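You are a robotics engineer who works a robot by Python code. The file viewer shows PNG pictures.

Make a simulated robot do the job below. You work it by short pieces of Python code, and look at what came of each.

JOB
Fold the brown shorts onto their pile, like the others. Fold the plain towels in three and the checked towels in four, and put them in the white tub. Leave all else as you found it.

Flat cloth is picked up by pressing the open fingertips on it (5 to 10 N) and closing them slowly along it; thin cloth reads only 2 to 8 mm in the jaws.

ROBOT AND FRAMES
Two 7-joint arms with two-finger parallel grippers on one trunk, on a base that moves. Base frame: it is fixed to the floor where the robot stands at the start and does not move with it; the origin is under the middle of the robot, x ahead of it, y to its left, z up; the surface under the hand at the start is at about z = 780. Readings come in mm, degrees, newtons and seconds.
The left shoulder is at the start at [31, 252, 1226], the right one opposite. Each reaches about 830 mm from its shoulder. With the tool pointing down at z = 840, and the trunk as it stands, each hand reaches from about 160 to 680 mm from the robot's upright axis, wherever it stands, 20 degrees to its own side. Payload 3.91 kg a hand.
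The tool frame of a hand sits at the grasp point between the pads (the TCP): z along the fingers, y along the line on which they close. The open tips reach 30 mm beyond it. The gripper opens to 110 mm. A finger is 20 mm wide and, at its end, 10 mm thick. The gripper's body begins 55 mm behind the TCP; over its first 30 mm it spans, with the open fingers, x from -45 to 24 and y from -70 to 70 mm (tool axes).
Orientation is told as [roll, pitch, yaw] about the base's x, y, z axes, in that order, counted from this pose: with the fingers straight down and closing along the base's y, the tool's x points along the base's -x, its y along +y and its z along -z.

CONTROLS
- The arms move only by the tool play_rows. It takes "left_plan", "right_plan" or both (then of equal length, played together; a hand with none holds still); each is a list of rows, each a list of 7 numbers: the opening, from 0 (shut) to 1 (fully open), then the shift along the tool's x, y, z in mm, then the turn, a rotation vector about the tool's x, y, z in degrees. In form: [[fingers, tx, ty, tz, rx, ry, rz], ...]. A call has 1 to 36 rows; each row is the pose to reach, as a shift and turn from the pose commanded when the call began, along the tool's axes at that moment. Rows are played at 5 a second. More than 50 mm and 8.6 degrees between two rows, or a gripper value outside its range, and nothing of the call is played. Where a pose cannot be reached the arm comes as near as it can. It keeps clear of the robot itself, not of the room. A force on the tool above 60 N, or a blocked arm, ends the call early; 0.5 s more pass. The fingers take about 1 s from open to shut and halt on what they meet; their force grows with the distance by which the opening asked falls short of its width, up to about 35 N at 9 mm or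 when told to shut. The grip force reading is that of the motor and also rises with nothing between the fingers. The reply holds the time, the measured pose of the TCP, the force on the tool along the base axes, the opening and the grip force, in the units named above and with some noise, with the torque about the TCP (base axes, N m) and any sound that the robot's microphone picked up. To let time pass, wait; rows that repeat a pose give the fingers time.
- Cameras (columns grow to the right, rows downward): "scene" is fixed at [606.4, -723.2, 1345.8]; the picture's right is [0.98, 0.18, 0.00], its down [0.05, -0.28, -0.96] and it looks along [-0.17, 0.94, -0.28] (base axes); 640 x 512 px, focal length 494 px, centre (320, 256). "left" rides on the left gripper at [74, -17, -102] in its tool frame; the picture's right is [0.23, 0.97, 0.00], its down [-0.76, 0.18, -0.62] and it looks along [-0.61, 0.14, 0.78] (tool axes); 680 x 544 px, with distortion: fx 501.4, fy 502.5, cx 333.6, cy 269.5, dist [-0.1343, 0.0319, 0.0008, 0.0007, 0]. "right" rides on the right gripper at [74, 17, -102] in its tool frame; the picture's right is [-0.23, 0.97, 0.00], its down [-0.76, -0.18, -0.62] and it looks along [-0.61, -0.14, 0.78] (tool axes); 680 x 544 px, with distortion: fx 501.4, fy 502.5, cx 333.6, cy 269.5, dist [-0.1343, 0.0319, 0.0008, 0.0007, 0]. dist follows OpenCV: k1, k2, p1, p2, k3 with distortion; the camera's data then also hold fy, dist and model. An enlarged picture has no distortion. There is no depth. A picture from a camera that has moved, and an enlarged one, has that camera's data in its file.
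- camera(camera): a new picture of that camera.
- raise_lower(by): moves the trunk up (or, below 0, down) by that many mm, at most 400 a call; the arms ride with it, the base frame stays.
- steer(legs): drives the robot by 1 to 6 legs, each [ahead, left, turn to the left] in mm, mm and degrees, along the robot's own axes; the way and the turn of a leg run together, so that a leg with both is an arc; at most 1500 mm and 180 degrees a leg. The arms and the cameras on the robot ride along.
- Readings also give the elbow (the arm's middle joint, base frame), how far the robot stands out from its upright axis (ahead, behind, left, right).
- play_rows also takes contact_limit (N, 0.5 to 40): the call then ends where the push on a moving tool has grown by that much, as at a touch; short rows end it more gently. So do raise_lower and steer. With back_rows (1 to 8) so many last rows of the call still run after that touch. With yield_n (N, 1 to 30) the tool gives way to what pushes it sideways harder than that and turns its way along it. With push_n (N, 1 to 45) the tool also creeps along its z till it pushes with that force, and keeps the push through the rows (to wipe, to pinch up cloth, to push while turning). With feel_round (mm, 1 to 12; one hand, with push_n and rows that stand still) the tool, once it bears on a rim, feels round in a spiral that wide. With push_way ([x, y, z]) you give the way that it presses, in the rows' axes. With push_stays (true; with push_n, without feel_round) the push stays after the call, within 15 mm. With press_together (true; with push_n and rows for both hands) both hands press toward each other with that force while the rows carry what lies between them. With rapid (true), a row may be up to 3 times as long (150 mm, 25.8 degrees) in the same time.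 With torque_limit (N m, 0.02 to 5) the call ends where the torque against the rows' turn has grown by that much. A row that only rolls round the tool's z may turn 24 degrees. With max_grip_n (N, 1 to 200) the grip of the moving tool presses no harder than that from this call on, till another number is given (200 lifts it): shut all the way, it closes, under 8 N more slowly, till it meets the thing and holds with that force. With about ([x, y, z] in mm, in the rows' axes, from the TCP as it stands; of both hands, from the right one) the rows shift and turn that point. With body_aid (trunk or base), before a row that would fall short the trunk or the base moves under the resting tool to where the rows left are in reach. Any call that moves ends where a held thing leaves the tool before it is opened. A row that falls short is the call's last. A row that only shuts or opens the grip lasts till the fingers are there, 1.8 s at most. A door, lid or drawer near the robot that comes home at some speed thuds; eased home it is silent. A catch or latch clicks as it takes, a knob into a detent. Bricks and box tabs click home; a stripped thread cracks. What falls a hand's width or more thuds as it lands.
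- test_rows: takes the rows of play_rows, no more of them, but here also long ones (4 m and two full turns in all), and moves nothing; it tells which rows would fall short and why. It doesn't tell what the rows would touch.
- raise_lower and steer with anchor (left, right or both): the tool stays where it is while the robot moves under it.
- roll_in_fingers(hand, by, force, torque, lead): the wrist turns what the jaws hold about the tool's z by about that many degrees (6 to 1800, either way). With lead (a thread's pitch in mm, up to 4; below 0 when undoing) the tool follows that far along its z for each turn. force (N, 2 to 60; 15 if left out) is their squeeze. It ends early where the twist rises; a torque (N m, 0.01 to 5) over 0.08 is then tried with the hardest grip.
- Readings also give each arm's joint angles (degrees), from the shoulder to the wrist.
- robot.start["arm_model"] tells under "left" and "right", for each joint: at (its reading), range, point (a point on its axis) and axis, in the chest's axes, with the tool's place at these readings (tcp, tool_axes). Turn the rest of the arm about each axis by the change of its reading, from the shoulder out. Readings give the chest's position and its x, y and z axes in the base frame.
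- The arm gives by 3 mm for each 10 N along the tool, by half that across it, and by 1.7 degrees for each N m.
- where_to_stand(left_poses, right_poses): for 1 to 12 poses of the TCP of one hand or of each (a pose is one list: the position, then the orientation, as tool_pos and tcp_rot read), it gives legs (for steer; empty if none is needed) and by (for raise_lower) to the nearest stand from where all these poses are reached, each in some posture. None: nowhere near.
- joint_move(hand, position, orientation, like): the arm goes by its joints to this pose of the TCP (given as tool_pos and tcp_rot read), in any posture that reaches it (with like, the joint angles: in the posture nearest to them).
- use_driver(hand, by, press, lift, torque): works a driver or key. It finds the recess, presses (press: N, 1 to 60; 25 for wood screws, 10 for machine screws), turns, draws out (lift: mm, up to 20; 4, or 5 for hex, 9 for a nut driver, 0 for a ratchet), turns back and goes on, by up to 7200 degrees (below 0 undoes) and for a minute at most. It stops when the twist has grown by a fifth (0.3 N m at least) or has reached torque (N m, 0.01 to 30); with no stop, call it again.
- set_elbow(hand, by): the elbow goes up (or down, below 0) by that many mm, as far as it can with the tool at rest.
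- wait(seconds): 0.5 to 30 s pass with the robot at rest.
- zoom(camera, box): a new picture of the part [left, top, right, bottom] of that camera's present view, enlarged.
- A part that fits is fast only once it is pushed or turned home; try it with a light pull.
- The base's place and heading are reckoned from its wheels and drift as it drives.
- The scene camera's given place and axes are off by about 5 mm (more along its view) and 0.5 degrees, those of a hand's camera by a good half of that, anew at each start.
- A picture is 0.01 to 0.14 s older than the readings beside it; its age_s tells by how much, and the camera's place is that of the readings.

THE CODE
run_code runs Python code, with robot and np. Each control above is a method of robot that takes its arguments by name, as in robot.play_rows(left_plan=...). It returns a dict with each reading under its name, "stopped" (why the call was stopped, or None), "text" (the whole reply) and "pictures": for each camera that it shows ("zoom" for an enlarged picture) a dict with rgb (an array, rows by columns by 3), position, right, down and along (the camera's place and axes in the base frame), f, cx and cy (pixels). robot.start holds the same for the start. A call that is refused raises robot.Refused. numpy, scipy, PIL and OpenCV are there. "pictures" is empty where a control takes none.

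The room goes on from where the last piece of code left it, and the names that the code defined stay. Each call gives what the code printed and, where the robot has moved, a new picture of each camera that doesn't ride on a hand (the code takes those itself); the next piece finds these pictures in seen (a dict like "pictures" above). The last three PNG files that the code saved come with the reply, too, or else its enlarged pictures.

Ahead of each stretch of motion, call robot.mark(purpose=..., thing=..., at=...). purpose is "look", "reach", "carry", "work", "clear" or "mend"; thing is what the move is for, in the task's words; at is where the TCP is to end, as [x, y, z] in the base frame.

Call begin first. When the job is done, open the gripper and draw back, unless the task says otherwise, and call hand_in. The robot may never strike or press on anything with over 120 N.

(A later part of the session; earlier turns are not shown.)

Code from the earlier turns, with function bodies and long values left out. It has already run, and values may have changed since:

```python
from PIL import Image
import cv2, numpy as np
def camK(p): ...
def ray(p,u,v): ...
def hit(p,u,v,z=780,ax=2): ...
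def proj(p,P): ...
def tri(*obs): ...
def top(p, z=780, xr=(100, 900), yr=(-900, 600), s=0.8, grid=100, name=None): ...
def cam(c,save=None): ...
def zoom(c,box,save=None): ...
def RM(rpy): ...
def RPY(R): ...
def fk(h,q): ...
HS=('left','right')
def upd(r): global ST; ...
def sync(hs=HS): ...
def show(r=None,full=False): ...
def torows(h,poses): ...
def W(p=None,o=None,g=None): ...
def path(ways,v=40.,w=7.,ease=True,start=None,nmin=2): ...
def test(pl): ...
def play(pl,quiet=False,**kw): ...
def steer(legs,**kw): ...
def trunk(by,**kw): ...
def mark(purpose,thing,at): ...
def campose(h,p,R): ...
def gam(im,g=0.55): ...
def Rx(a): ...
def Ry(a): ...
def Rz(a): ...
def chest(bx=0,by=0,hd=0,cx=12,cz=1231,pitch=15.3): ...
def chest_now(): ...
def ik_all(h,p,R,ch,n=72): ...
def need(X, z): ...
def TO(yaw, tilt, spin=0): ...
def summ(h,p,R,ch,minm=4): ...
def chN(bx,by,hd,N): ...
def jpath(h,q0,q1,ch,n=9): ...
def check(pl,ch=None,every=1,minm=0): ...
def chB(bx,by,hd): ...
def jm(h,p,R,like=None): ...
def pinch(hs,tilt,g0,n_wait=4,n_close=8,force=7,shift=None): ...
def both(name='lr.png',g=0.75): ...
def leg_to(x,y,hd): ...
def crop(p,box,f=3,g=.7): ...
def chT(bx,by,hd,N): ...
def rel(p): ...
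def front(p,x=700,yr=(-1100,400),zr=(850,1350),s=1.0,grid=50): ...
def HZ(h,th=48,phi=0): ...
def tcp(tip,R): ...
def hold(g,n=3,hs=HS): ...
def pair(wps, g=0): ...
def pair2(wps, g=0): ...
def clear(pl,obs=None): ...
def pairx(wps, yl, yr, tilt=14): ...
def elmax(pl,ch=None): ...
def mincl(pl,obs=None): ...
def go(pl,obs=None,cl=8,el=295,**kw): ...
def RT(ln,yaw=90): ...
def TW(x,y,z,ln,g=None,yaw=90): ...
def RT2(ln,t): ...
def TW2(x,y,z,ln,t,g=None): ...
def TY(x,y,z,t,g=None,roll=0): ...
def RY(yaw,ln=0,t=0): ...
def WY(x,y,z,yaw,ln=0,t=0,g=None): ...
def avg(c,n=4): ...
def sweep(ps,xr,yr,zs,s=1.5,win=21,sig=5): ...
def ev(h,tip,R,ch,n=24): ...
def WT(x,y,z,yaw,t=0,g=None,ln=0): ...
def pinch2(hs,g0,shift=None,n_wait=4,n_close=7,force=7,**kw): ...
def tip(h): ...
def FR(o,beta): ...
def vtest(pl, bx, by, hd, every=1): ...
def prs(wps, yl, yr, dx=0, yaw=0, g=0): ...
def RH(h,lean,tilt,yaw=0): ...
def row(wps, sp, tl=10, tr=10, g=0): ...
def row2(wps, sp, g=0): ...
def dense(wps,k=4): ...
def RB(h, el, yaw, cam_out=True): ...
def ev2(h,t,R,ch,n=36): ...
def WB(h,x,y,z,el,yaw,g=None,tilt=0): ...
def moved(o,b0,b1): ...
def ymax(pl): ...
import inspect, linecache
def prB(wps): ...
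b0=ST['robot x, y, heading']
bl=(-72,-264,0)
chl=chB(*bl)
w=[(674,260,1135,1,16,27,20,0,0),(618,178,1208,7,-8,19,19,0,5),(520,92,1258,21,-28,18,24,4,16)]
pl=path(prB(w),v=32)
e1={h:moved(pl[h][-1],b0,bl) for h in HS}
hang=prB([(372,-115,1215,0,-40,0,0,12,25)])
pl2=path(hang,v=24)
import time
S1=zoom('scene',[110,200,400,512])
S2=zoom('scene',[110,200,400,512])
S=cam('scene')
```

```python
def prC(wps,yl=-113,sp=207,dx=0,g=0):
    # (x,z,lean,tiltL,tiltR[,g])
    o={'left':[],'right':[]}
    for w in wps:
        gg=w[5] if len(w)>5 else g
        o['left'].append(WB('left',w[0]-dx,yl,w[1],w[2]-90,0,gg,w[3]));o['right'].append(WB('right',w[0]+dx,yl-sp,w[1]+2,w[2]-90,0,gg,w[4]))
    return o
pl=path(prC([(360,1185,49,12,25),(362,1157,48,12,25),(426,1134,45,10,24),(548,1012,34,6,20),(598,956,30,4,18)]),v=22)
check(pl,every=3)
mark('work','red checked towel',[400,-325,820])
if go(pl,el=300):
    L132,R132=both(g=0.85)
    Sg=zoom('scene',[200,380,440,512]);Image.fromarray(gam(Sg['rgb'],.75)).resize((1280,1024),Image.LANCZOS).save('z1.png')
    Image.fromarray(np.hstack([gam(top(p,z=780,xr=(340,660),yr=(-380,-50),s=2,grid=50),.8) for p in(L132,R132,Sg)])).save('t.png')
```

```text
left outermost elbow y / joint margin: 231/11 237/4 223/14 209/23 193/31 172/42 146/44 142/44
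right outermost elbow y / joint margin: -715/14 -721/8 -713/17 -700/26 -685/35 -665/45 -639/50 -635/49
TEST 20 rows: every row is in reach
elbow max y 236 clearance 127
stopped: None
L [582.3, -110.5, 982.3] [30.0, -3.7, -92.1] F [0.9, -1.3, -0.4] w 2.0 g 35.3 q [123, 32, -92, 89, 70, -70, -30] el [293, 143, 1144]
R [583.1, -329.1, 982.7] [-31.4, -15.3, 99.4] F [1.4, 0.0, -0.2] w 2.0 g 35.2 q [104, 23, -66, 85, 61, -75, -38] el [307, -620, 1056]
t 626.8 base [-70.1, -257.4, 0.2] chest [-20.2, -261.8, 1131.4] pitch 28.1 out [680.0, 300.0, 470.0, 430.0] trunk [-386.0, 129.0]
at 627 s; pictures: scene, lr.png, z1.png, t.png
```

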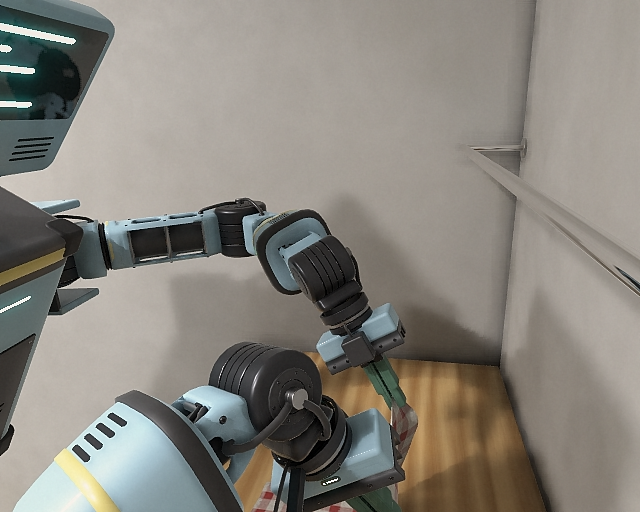

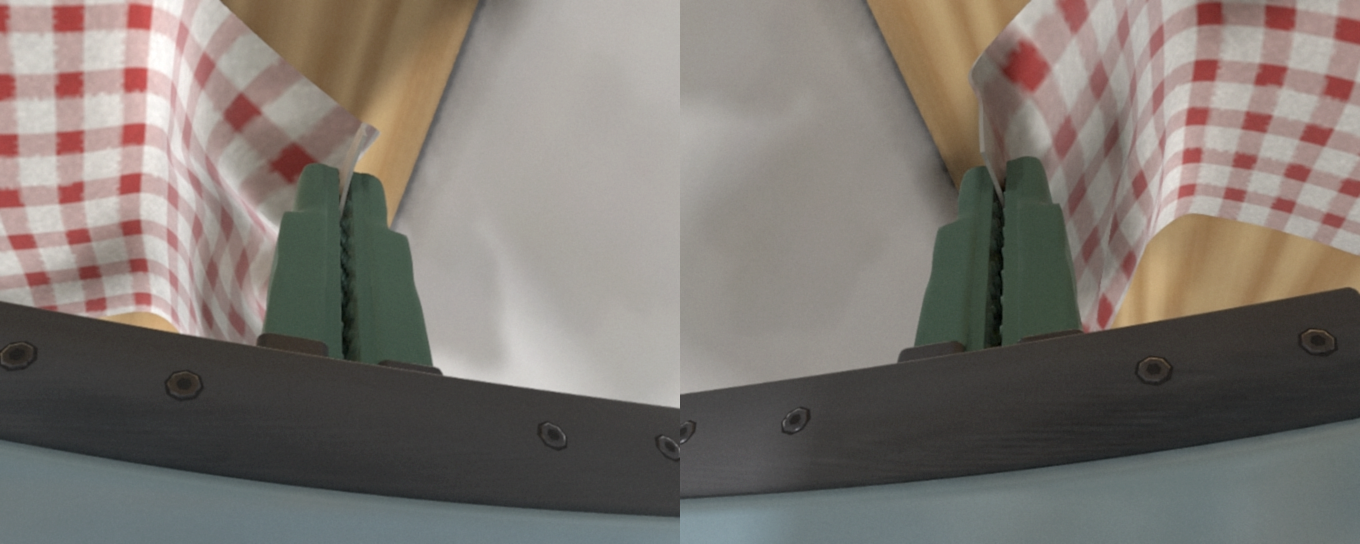

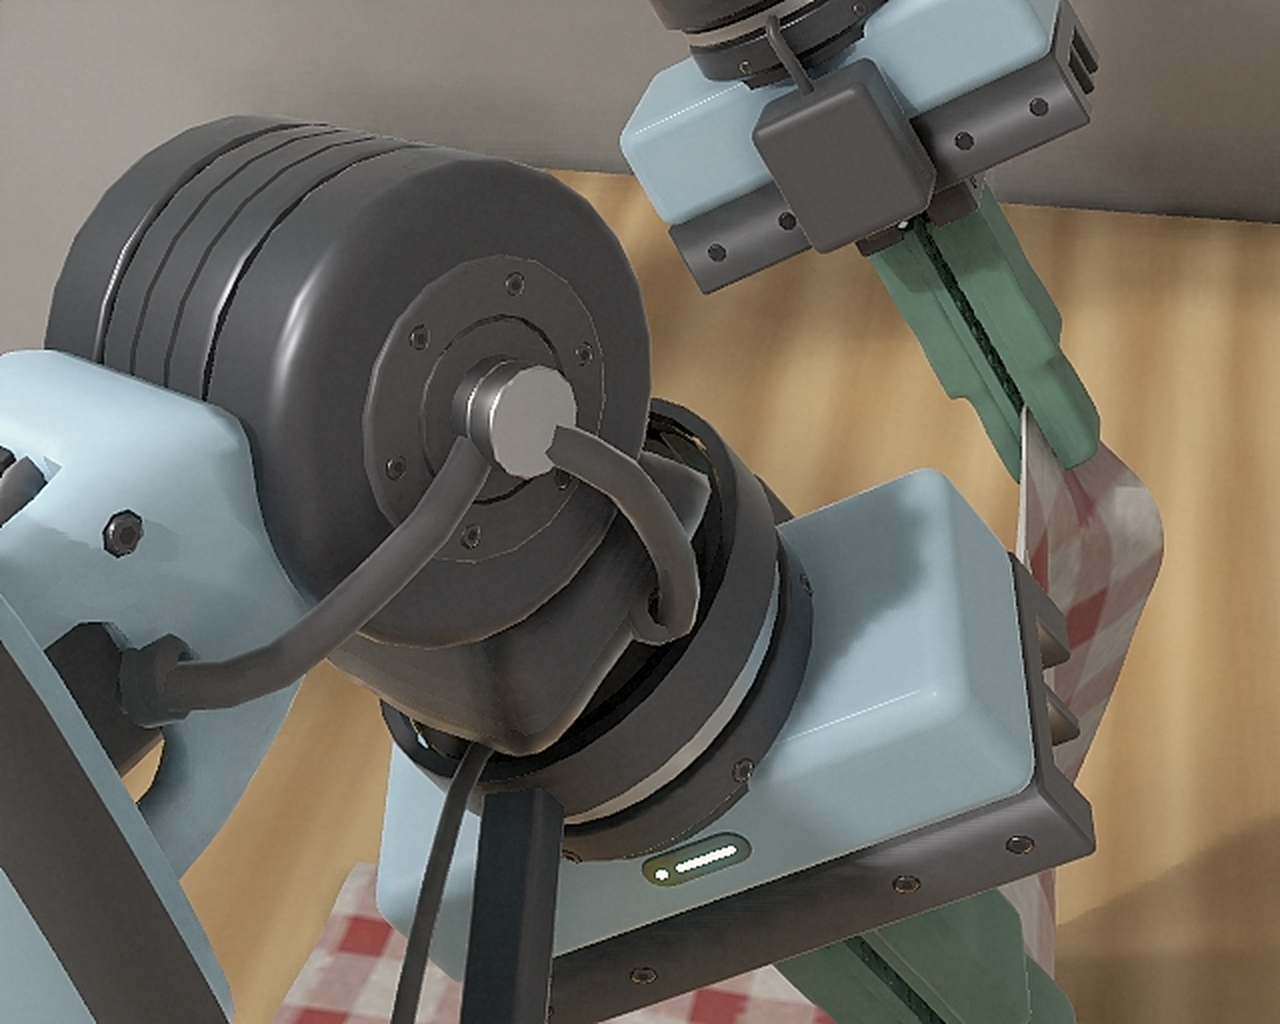

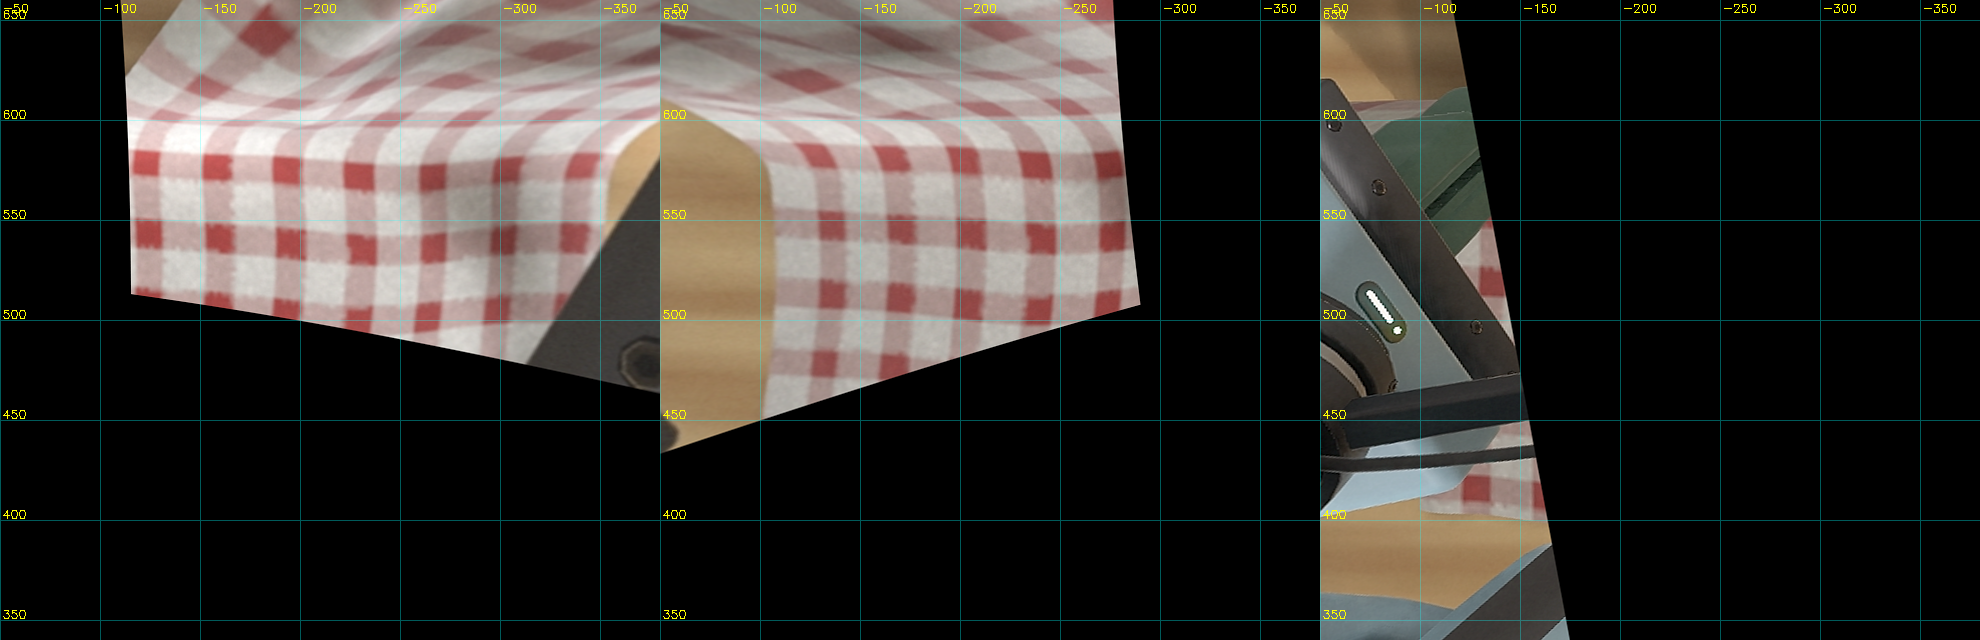

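```python
wa=prC([(555,948,32,4,17)],yl=-116);wb=prC([(492,916,35,3,15)],yl=-119);wc=prC([(448,866,38,2,13),(430,824,40,2,12)],yl=-121)
pl=path({h:wa[h]+wb[h]+wc[h] for h in HS},v=20)
check(pl,every=3)
if go(pl,el=300):
    L133,R133=both(g=0.85)
    Sg=zoom('scene',[200,380,440,512]);Image.fromarray(gam(Sg['rgb'],.75)).save('z1.png')
    Image.fromarray(np.hstack([gam(top(p,z=780,xr=(340,660),yr=(-380,-50),s=2,grid=50),.8) for p in(L133,R133,Sg)])).save('t.png')
```

```text
left outermost elbow y / joint margin: 147/44 171/38 185/26 189/18 190/16 190/16
right outermost elbow y / joint margin: -640/50 -665/42 -680/29 -684/22 -681/19 -680/19
TEST 14 rows: every row is in reach
elbow max y 190 clearance 40
stopped: None
L [409.8, -120.2, 847.5] [39.8, -1.3, -91.2] F [1.4, -1.4, -0.5] w 2.0 g 34.6 q [109, 40, -106, 128, 30, -79, 8] el [264, 184, 1069]
R [411.3, -333.6, 849.6] [-40.5, -9.2, 98.1] F [1.1, -0.2, 0.3] w 2.0 g 35.0 q [86, 35, -81, 125, 25, -81, -7] el [246, -678, 970]
t 631.0 base [-70.1, -257.4, 0.2] chest [-20.3, -262.1, 1130.7] pitch 28.1 out [510.0, 300.0, 520.0, 480.0] trunk [-386.0, 129.0]
at 631 s; pictures: scene, lr.png, z1.png, t.png
```

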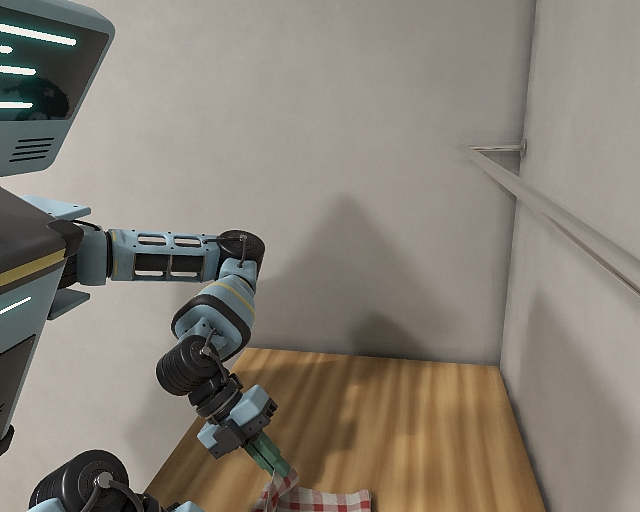

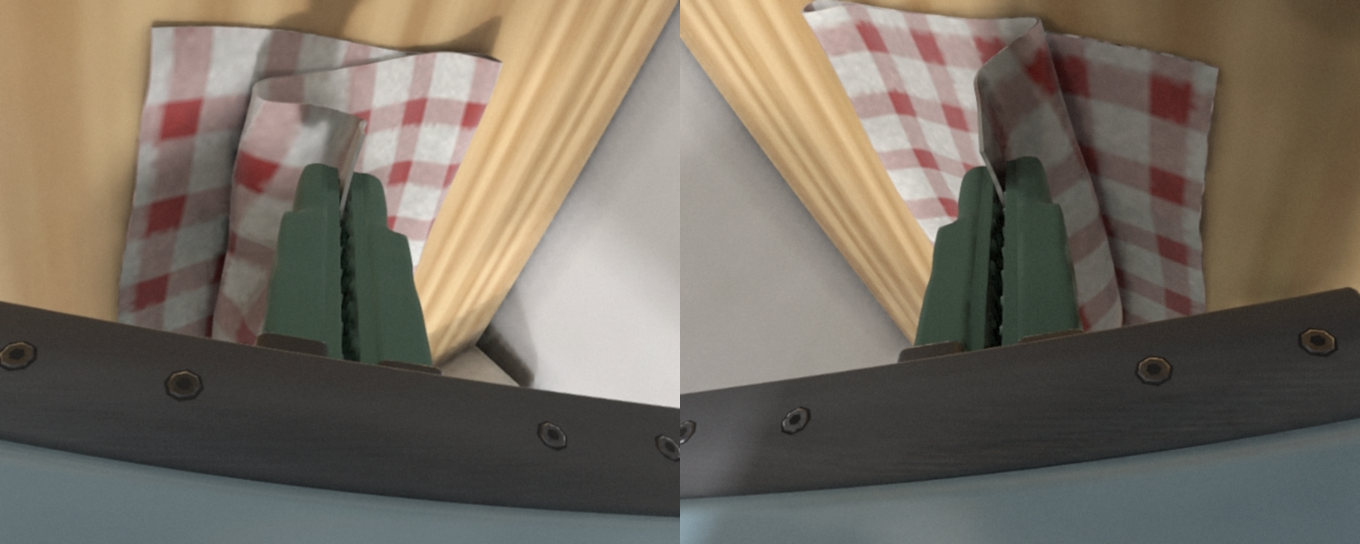

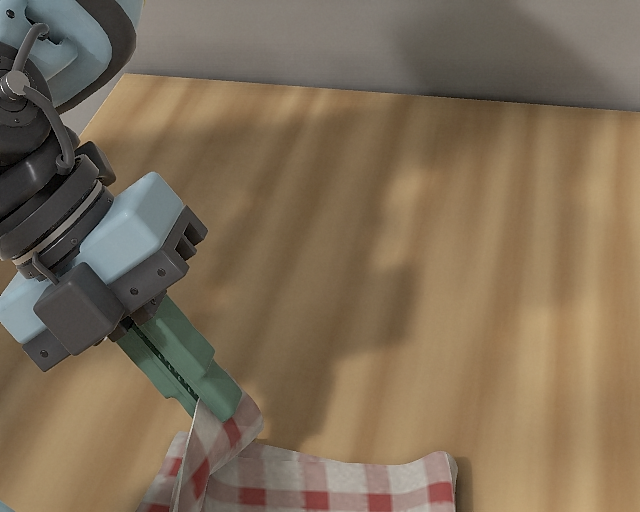

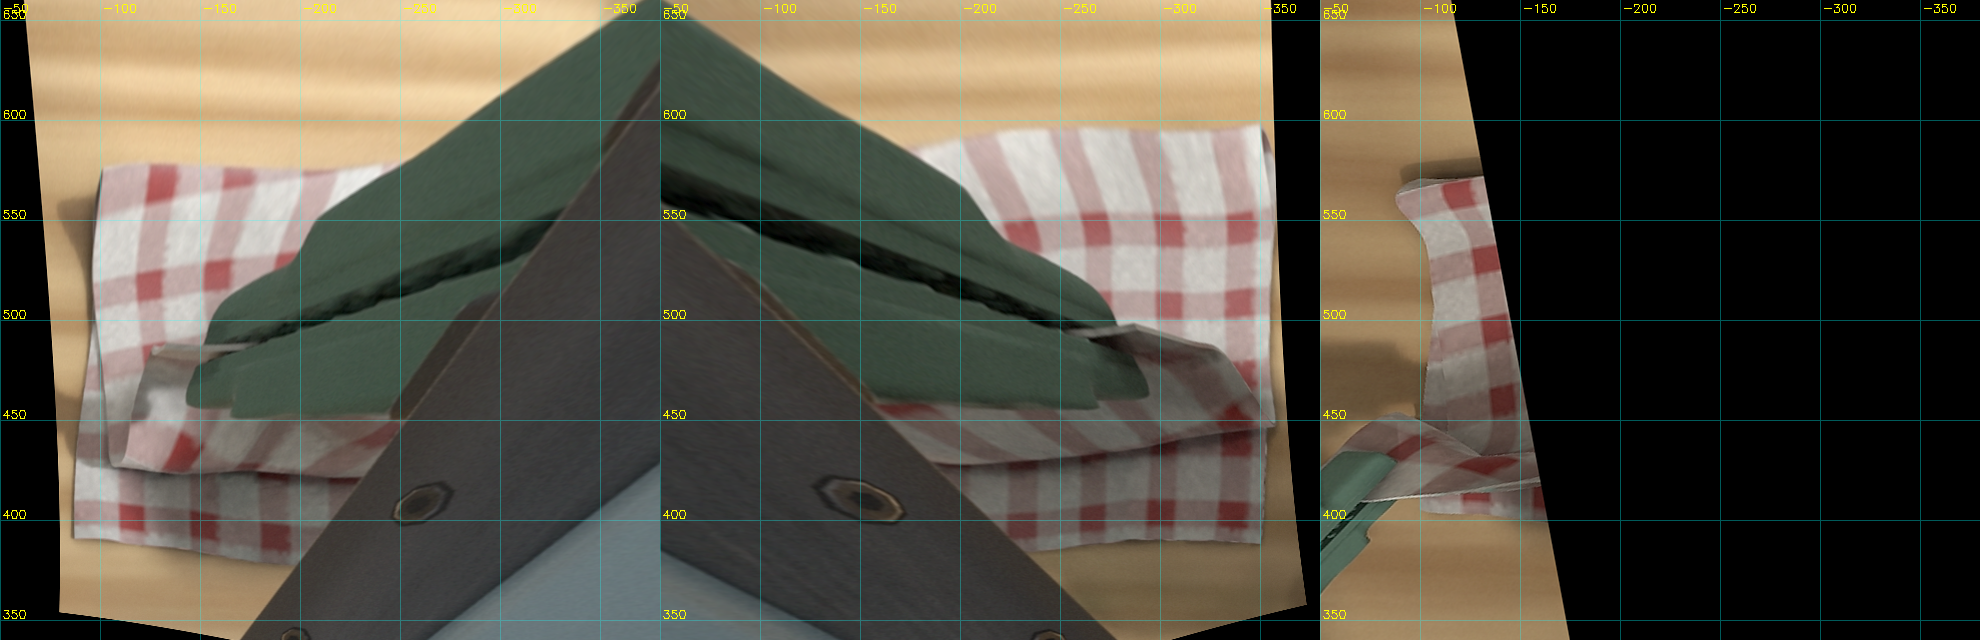

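```python
up=[prC([(442,860,38,2,13),(500,918,35,3,15)],yl=-120),prC([(560,962,32,4,17),(602,953,30,4,18)],yl=-120,dx=-2),prC([(622,932,30,4,18)],yl=-120,dx=-5),
    prC([(575,922,32,3,16)],yl=-119,dx=-6),prC([(512,879,35,3,15)],yl=-118,dx=-5),prC([(462,838,39,2,13)],yl=-117,dx=-2),prC([(436,814,41,2,12)],yl=-116,dx=1)]
pl=path({h:sum([q[h] for q in up],[]) for h in HS},v=21)
mark('mend','red checked towel',[418,-328,838])
if go(pl,el=300):
    L134,R134=both(g=0.85)
    Sg=zoom('scene',[200,380,440,512]);Image.fromarray(gam(Sg['rgb'],.75)).save('z1.png')
    Image.fromarray(np.hstack([gam(top(p,z=783,xr=(340,660),yr=(-380,-50),s=2,grid=50),.8) for p in(L134,R134,Sg)])).save('t.png')
```

```text
TEST 27 rows: every row is in reach
elbow max y 193 clearance 29
stopped: None
L [414.7, -114.6, 837.8] [40.7, -1.3, -91.2] F [1.3, -1.8, -0.2] w 2.0 g 35.2 q [107, 41, -107, 127, 27, -78, 8] el [260, 187, 1064]
R [417.3, -328.8, 838.6] [-41.5, -8.8, 97.7] F [1.1, -0.1, -0.1] w 2.0 g 34.8 q [84, 33, -81, 122, 21, -80, -8] el [244, -671, 960]
t 637.1 base [-70.1, -257.4, 0.2] chest [-20.4, -261.9, 1131.7] pitch 28.0 out [520.0, 300.0, 520.0, 470.0] trunk [-386.0, 129.0]
at 637 s; pictures: scene, lr.png, z1.png, t.png
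```

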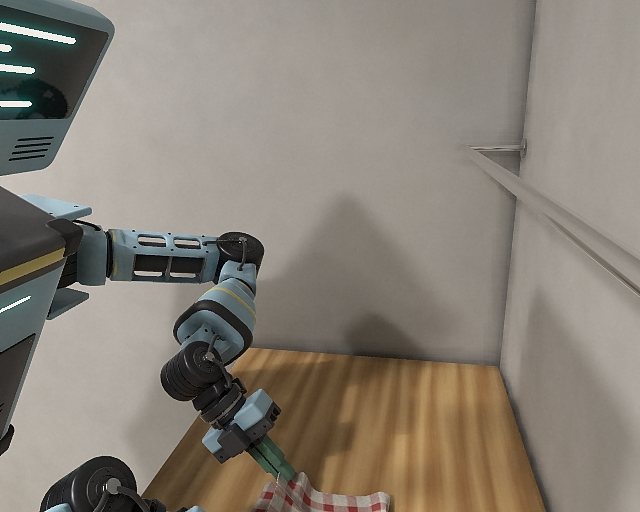

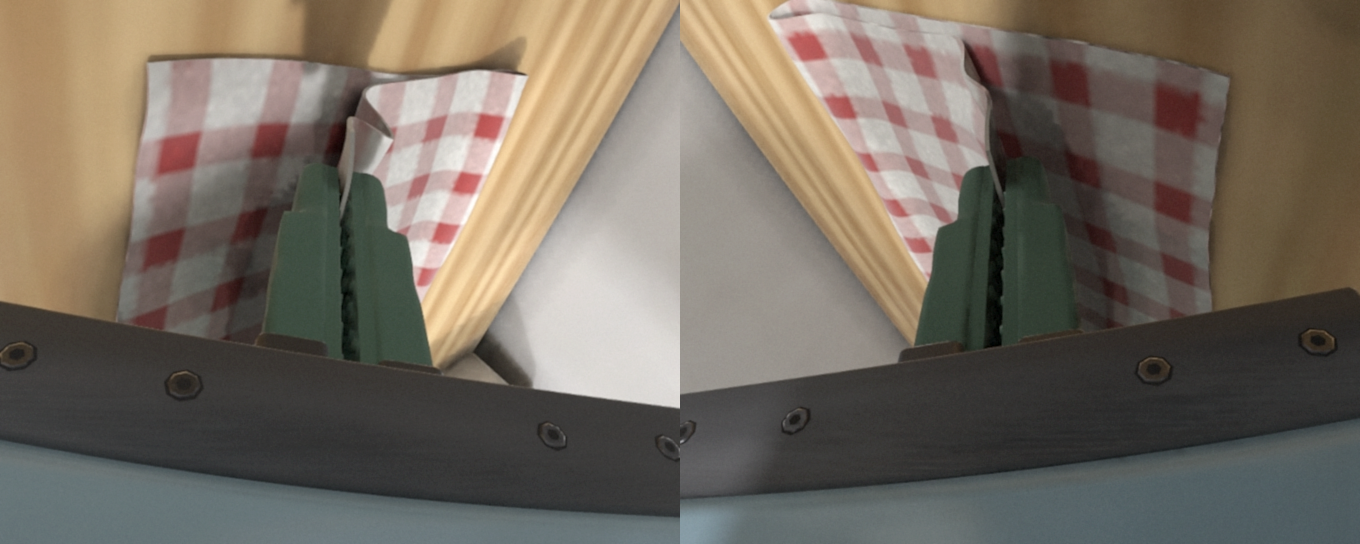

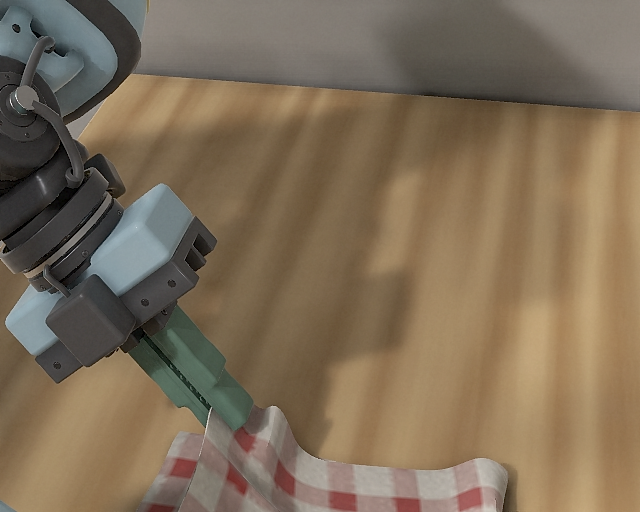

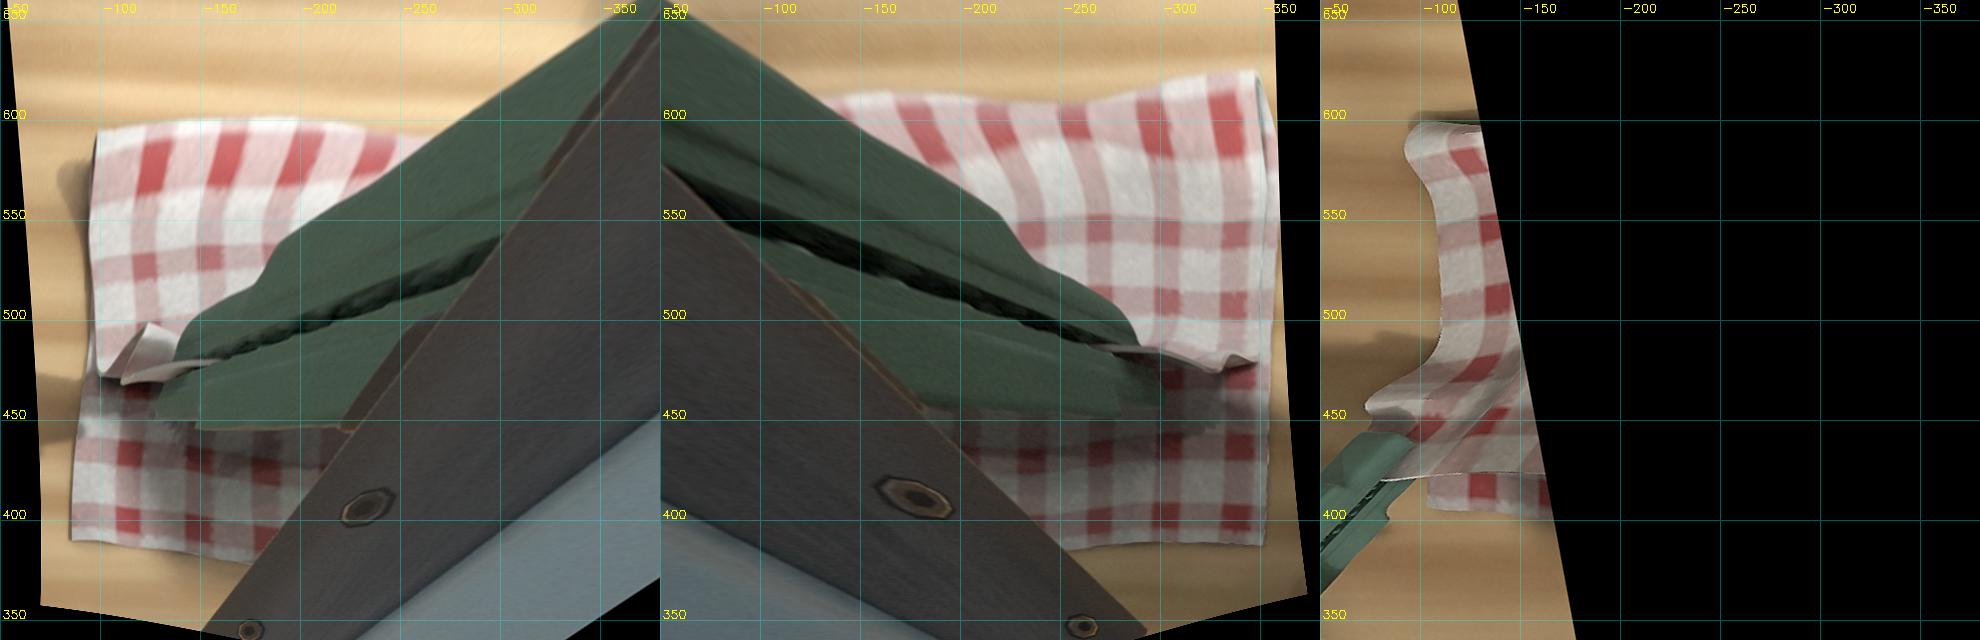

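```python
def two(l,r,lean,tl,tr,g): return {'left':[WB('left',*l,lean-90,0,g,tl)],'right':[WB('right',*r,lean-90,0,g,tr)]}
def cat(qs): return {h:sum([q[h] for q in qs],[]) for h in HS}
pl=path(cat([two((422,-115,803),(428,-323,806),42,2,10,0),two((412,-115,795.5),(418,-323,799.5),42,2,9,0)]),v=9,ease=False)
clear(pl)
if go(pl,el=300):
    L135,R135=both(g=0.85)
    Sg=zoom('scene',[220,420,420,512]);Image.fromarray(gam(Sg['rgb'],.75)).save('z1.png')
    Image.fromarray(np.hstack([gam(top(p,z=783,xr=(340,660),yr=(-380,-50),s=2,grid=50),.8) for p in(L135,R135,Sg)])).save('t.png')
```

```text
left clearance {'tub': (315, 0), 'pile': (251, 3), 'bodyz': (811, 3)}
right clearance {'tub': (149, 0), 'pile': (15, 3), 'bodyz': (812, 3)}
TEST 4 rows: every row is in reach
elbow max y 196 clearance 15
stopped: None
L [390.9, -113.6, 818.7] [42.1, -1.4, -91.3] F [1.2, -1.3, -0.5] w 2.0 g 34.7 q [104, 41, -109, 130, 20, -80, 12] el [255, 189, 1046]
R [398.1, -327.6, 821.9] [-42.6, -6.7, 96.1] F [1.2, -0.3, -0.1] w 2.0 g 35.1 q [81, 32, -83, 124, 15, -84, -5] el [238, -664, 946]
t 638.5 base [-70.1, -257.4, 0.2] chest [-20.5, -262.0, 1131.7] pitch 28.0 out [500.0, 300.0, 520.0, 460.0] trunk [-386.0, 129.0]
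at 638 s; pictures: scene, lr.png, z1.png, t.png
```

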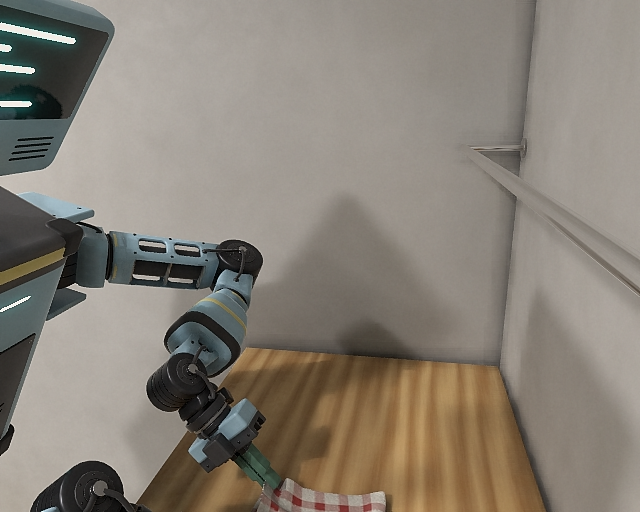

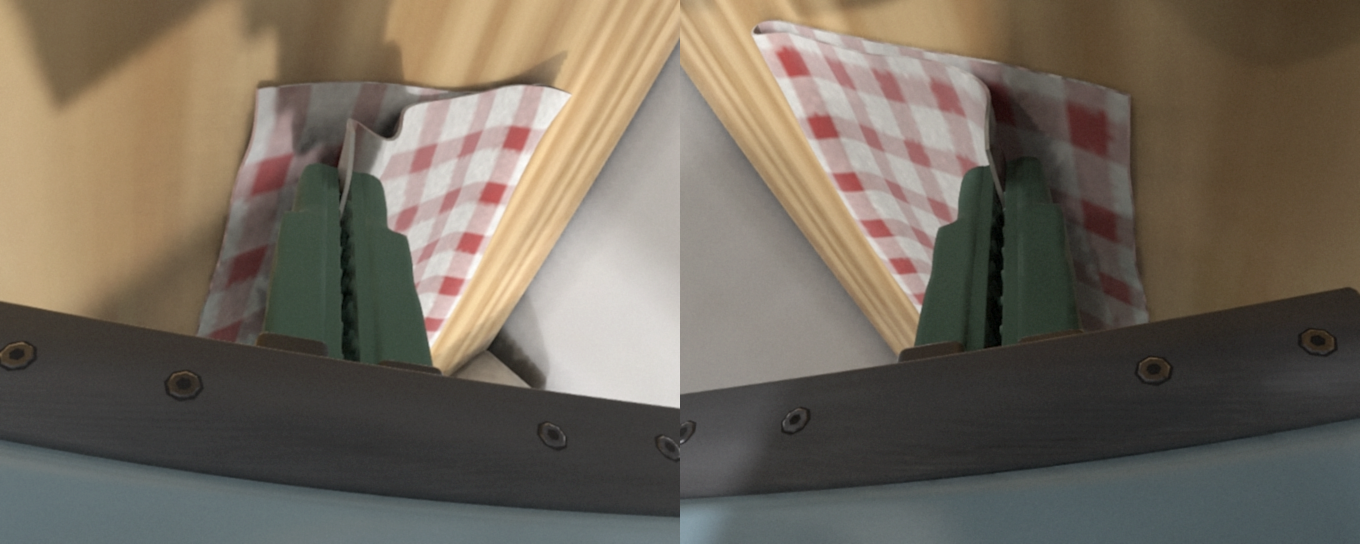

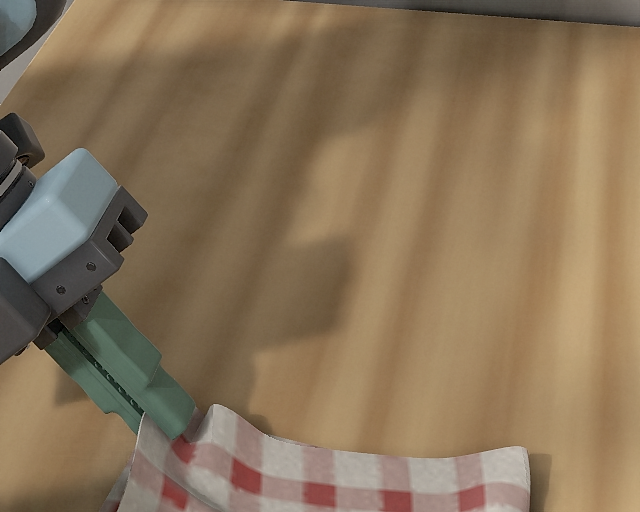

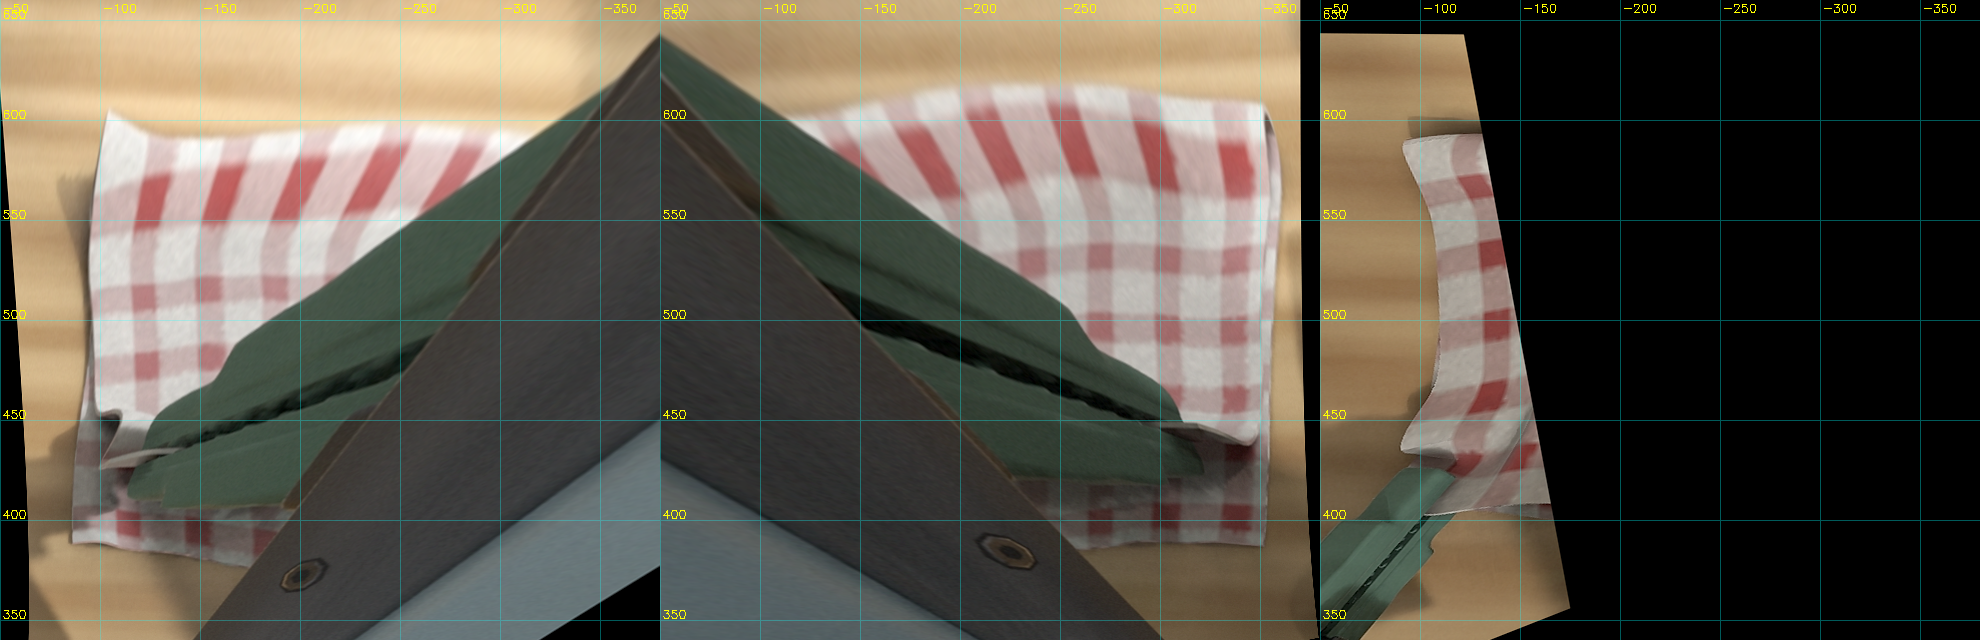

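```python
mark('clear','red checked towel',[400,-325,915])
pa=path(cat([two((412,-115,796),(418,-323,800),42,2,9,0.1),two((407,-115,802),(413,-323,806),42,2,9,0.2),two((392,-115,815),(398,-323,819),41,2,9,0.26)]),v=7,ease=False)
pb=path({'left':[WB('left',384,-115,842,-56,-4,0.3,4),WT(455,-125,900,-105,10,0.35)],'right':[WB('right',388,-322,846,-56,-4,0.3,9),WT(440,-325,905,75,10,0.35)]},v=32,start={h:pa[h][-1] for h in HS})
al={h:pa[h]+pb[h] for h in HS};clear(al);print([round(o[2],2) for o in pa['left']])
if go(al,el=300):
    L136,R136=both(g=0.85)
    Image.fromarray(np.hstack([gam(top(p,z=783,xr=(340,660),yr=(-380,-50),s=2,grid=50),.8) for p in(L136,R136)])).save('t.png')
```

```text
left clearance {'tub': (293, 13), 'pile': (251, 3), 'bodyz': (814, 0)}
right clearance {'tub': (131, 13), 'pile': (18, 0), 'bodyz': (815, 0)}
[0.16, 0.21, 0.24, 0.25, 0.26]
TEST 14 rows: every row is in reach
elbow max y 220 clearance 18
stopped: None
L [455.8, -119.6, 930.0] [0.0, -10.1, -105.1] F [1.5, -0.8, -1.2] w 38.8 g 0.1 q [122, 36, -96, 96, 100, -79, -46] el [283, 162, 1138]
R [438.3, -329.7, 935.1] [0.0, -10.1, 75.3] F [1.1, -0.5, 0.0] w 38.8 g 0.1 q [96, 23, -61, 100, 74, -102, -7] el [297, -620, 1016]
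t 641.9 base [-70.1, -257.4, 0.2] chest [-20.2, -262.2, 1130.2] pitch 28.1 out [590.0, 300.0, 490.0, 430.0] trunk [-386.0, 129.0]
at 642 s; pictures: scene, lr.png, t.png
```

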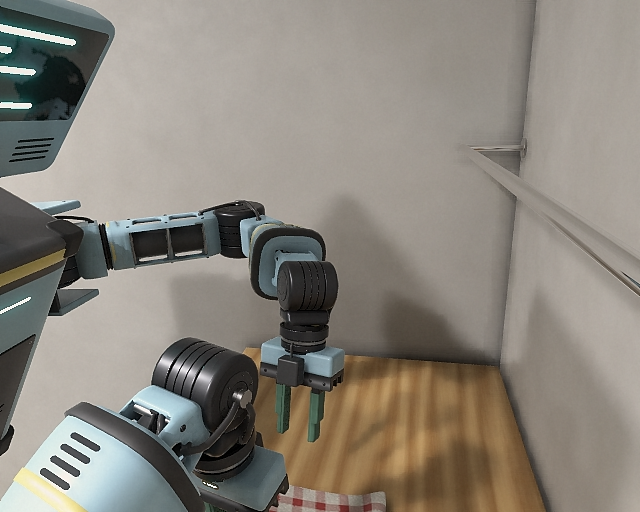

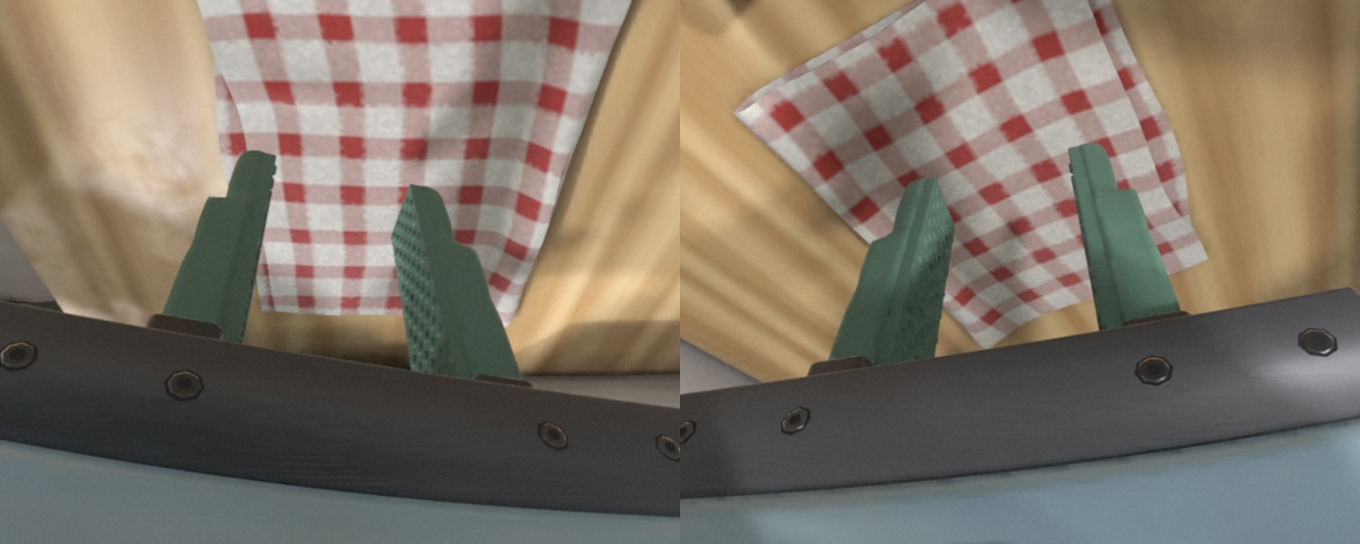

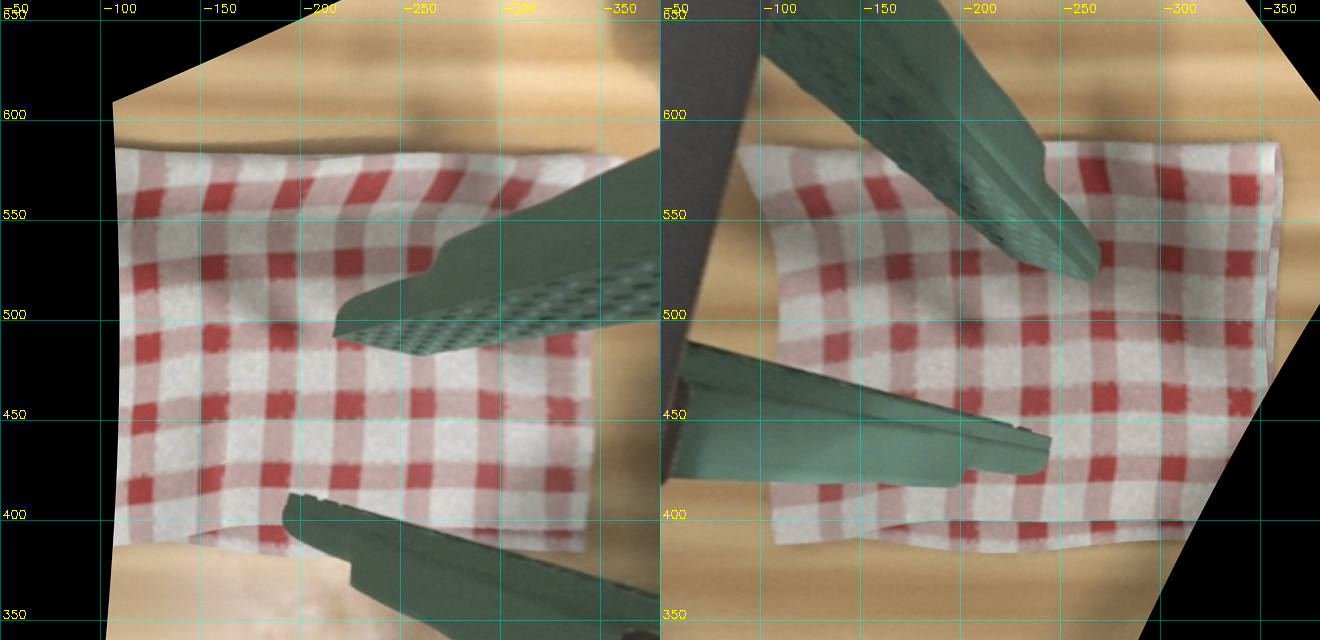

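```python
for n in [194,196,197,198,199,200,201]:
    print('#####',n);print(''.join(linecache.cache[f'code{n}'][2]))
mark('reach','red checked towel',[398,-230,812])
pl=path({'left':[WT(480,-160,885,-138,10,0.4),WT(478,-220,860,-178,10,0.4)],
         'right':[WT(370,-315,885,40,10,0.4),WT(306,-228,860,2,10,0.4)]},v=36)
check(pl,every=3)
if go(pl):
    steer([leg_to(24,-260,0)])
    L137,R137=both(g=0.85)
    Image.fromarray(np.hstack([gam(top(L137,z=785,xr=(480,620),yr=(-370,-80),s=2.4,grid=20),.8),gam(top(R137,z=784,xr=(360,500),yr=(-370,-80),s=2.4,grid=20),.8)])).save('t.png')
```

```text
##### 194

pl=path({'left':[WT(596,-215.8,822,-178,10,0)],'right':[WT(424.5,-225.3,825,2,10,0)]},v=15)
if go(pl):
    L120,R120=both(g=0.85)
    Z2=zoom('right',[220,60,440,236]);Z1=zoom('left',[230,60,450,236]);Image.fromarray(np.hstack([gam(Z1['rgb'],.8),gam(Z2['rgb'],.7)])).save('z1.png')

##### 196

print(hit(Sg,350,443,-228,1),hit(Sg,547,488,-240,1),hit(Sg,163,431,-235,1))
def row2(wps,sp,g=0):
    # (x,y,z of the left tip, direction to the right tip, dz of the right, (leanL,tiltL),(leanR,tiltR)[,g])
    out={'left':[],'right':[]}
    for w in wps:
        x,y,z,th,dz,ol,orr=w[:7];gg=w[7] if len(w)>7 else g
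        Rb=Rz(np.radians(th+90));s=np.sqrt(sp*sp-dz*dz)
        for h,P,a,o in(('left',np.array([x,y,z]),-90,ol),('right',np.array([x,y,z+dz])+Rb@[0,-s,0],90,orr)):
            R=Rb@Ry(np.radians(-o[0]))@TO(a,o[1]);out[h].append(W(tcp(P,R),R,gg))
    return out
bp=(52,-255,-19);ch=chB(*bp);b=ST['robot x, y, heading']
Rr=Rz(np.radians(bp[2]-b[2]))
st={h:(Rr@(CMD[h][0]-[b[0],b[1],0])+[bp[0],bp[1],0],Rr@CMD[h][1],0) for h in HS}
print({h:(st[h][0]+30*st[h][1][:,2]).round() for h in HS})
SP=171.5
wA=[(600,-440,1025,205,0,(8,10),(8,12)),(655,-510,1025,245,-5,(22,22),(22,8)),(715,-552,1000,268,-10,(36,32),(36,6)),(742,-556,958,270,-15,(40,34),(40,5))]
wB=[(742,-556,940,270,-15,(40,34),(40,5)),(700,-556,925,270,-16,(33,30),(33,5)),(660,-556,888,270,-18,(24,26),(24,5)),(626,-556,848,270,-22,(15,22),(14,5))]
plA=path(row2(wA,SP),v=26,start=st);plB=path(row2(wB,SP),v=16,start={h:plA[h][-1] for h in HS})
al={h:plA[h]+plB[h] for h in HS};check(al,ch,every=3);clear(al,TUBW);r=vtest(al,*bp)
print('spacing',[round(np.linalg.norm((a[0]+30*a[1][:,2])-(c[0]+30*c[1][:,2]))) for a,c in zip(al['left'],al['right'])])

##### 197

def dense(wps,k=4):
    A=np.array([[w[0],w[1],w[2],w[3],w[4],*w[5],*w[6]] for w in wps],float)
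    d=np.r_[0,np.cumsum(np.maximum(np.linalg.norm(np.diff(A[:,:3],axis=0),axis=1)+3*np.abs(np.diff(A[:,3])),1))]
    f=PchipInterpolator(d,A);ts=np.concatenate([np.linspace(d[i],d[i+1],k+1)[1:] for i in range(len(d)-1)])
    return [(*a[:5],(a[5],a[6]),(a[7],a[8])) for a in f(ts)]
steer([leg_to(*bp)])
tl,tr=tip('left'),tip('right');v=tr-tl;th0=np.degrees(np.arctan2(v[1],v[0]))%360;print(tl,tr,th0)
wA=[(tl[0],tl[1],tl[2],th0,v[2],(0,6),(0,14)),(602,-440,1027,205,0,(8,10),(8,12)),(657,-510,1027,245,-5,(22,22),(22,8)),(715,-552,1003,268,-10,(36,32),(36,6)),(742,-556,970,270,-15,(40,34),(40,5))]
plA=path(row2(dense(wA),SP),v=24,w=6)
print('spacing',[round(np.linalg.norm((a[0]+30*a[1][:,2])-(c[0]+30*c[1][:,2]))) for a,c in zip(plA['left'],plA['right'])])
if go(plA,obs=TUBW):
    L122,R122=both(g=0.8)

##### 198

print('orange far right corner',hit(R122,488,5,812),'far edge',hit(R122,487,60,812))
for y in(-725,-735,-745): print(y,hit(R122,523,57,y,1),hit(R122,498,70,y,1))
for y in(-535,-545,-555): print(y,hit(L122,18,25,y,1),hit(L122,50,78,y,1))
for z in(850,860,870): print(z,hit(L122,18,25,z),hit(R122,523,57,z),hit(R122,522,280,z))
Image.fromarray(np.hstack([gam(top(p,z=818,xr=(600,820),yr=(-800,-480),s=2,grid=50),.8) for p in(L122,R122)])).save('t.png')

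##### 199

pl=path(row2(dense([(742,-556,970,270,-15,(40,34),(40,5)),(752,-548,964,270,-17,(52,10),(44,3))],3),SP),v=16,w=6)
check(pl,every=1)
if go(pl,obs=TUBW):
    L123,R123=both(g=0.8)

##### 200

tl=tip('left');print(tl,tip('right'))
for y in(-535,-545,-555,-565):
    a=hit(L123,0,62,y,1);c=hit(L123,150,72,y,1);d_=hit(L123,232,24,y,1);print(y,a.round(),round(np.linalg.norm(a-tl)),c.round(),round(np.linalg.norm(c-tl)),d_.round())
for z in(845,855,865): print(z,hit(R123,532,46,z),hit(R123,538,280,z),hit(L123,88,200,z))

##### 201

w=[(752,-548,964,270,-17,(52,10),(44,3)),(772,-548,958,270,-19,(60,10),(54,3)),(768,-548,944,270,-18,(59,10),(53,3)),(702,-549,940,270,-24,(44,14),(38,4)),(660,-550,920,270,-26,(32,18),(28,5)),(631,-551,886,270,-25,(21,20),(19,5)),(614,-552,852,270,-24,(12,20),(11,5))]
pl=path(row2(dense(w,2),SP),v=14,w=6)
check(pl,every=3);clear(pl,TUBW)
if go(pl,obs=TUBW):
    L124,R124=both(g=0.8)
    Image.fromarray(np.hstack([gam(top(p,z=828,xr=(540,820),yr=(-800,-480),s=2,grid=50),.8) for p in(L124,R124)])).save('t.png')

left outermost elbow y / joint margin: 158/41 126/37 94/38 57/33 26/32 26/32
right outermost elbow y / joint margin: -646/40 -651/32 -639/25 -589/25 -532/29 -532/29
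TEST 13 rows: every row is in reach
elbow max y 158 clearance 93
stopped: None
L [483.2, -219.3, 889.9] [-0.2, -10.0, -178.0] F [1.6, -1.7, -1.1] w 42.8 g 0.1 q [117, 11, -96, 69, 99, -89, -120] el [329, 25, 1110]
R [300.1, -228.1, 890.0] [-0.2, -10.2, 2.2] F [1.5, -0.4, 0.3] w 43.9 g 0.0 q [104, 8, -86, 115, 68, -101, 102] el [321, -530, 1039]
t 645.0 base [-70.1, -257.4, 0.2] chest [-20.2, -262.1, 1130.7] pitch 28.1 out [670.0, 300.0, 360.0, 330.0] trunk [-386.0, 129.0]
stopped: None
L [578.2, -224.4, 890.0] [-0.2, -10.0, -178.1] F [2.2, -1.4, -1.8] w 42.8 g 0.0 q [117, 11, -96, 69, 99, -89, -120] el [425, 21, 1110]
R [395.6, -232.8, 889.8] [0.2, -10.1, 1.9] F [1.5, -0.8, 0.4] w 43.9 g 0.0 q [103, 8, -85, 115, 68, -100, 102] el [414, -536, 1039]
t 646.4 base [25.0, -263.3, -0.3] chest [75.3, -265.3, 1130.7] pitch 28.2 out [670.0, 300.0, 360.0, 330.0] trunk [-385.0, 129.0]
at 646 s; pictures: scene, lr.png, t.png
```

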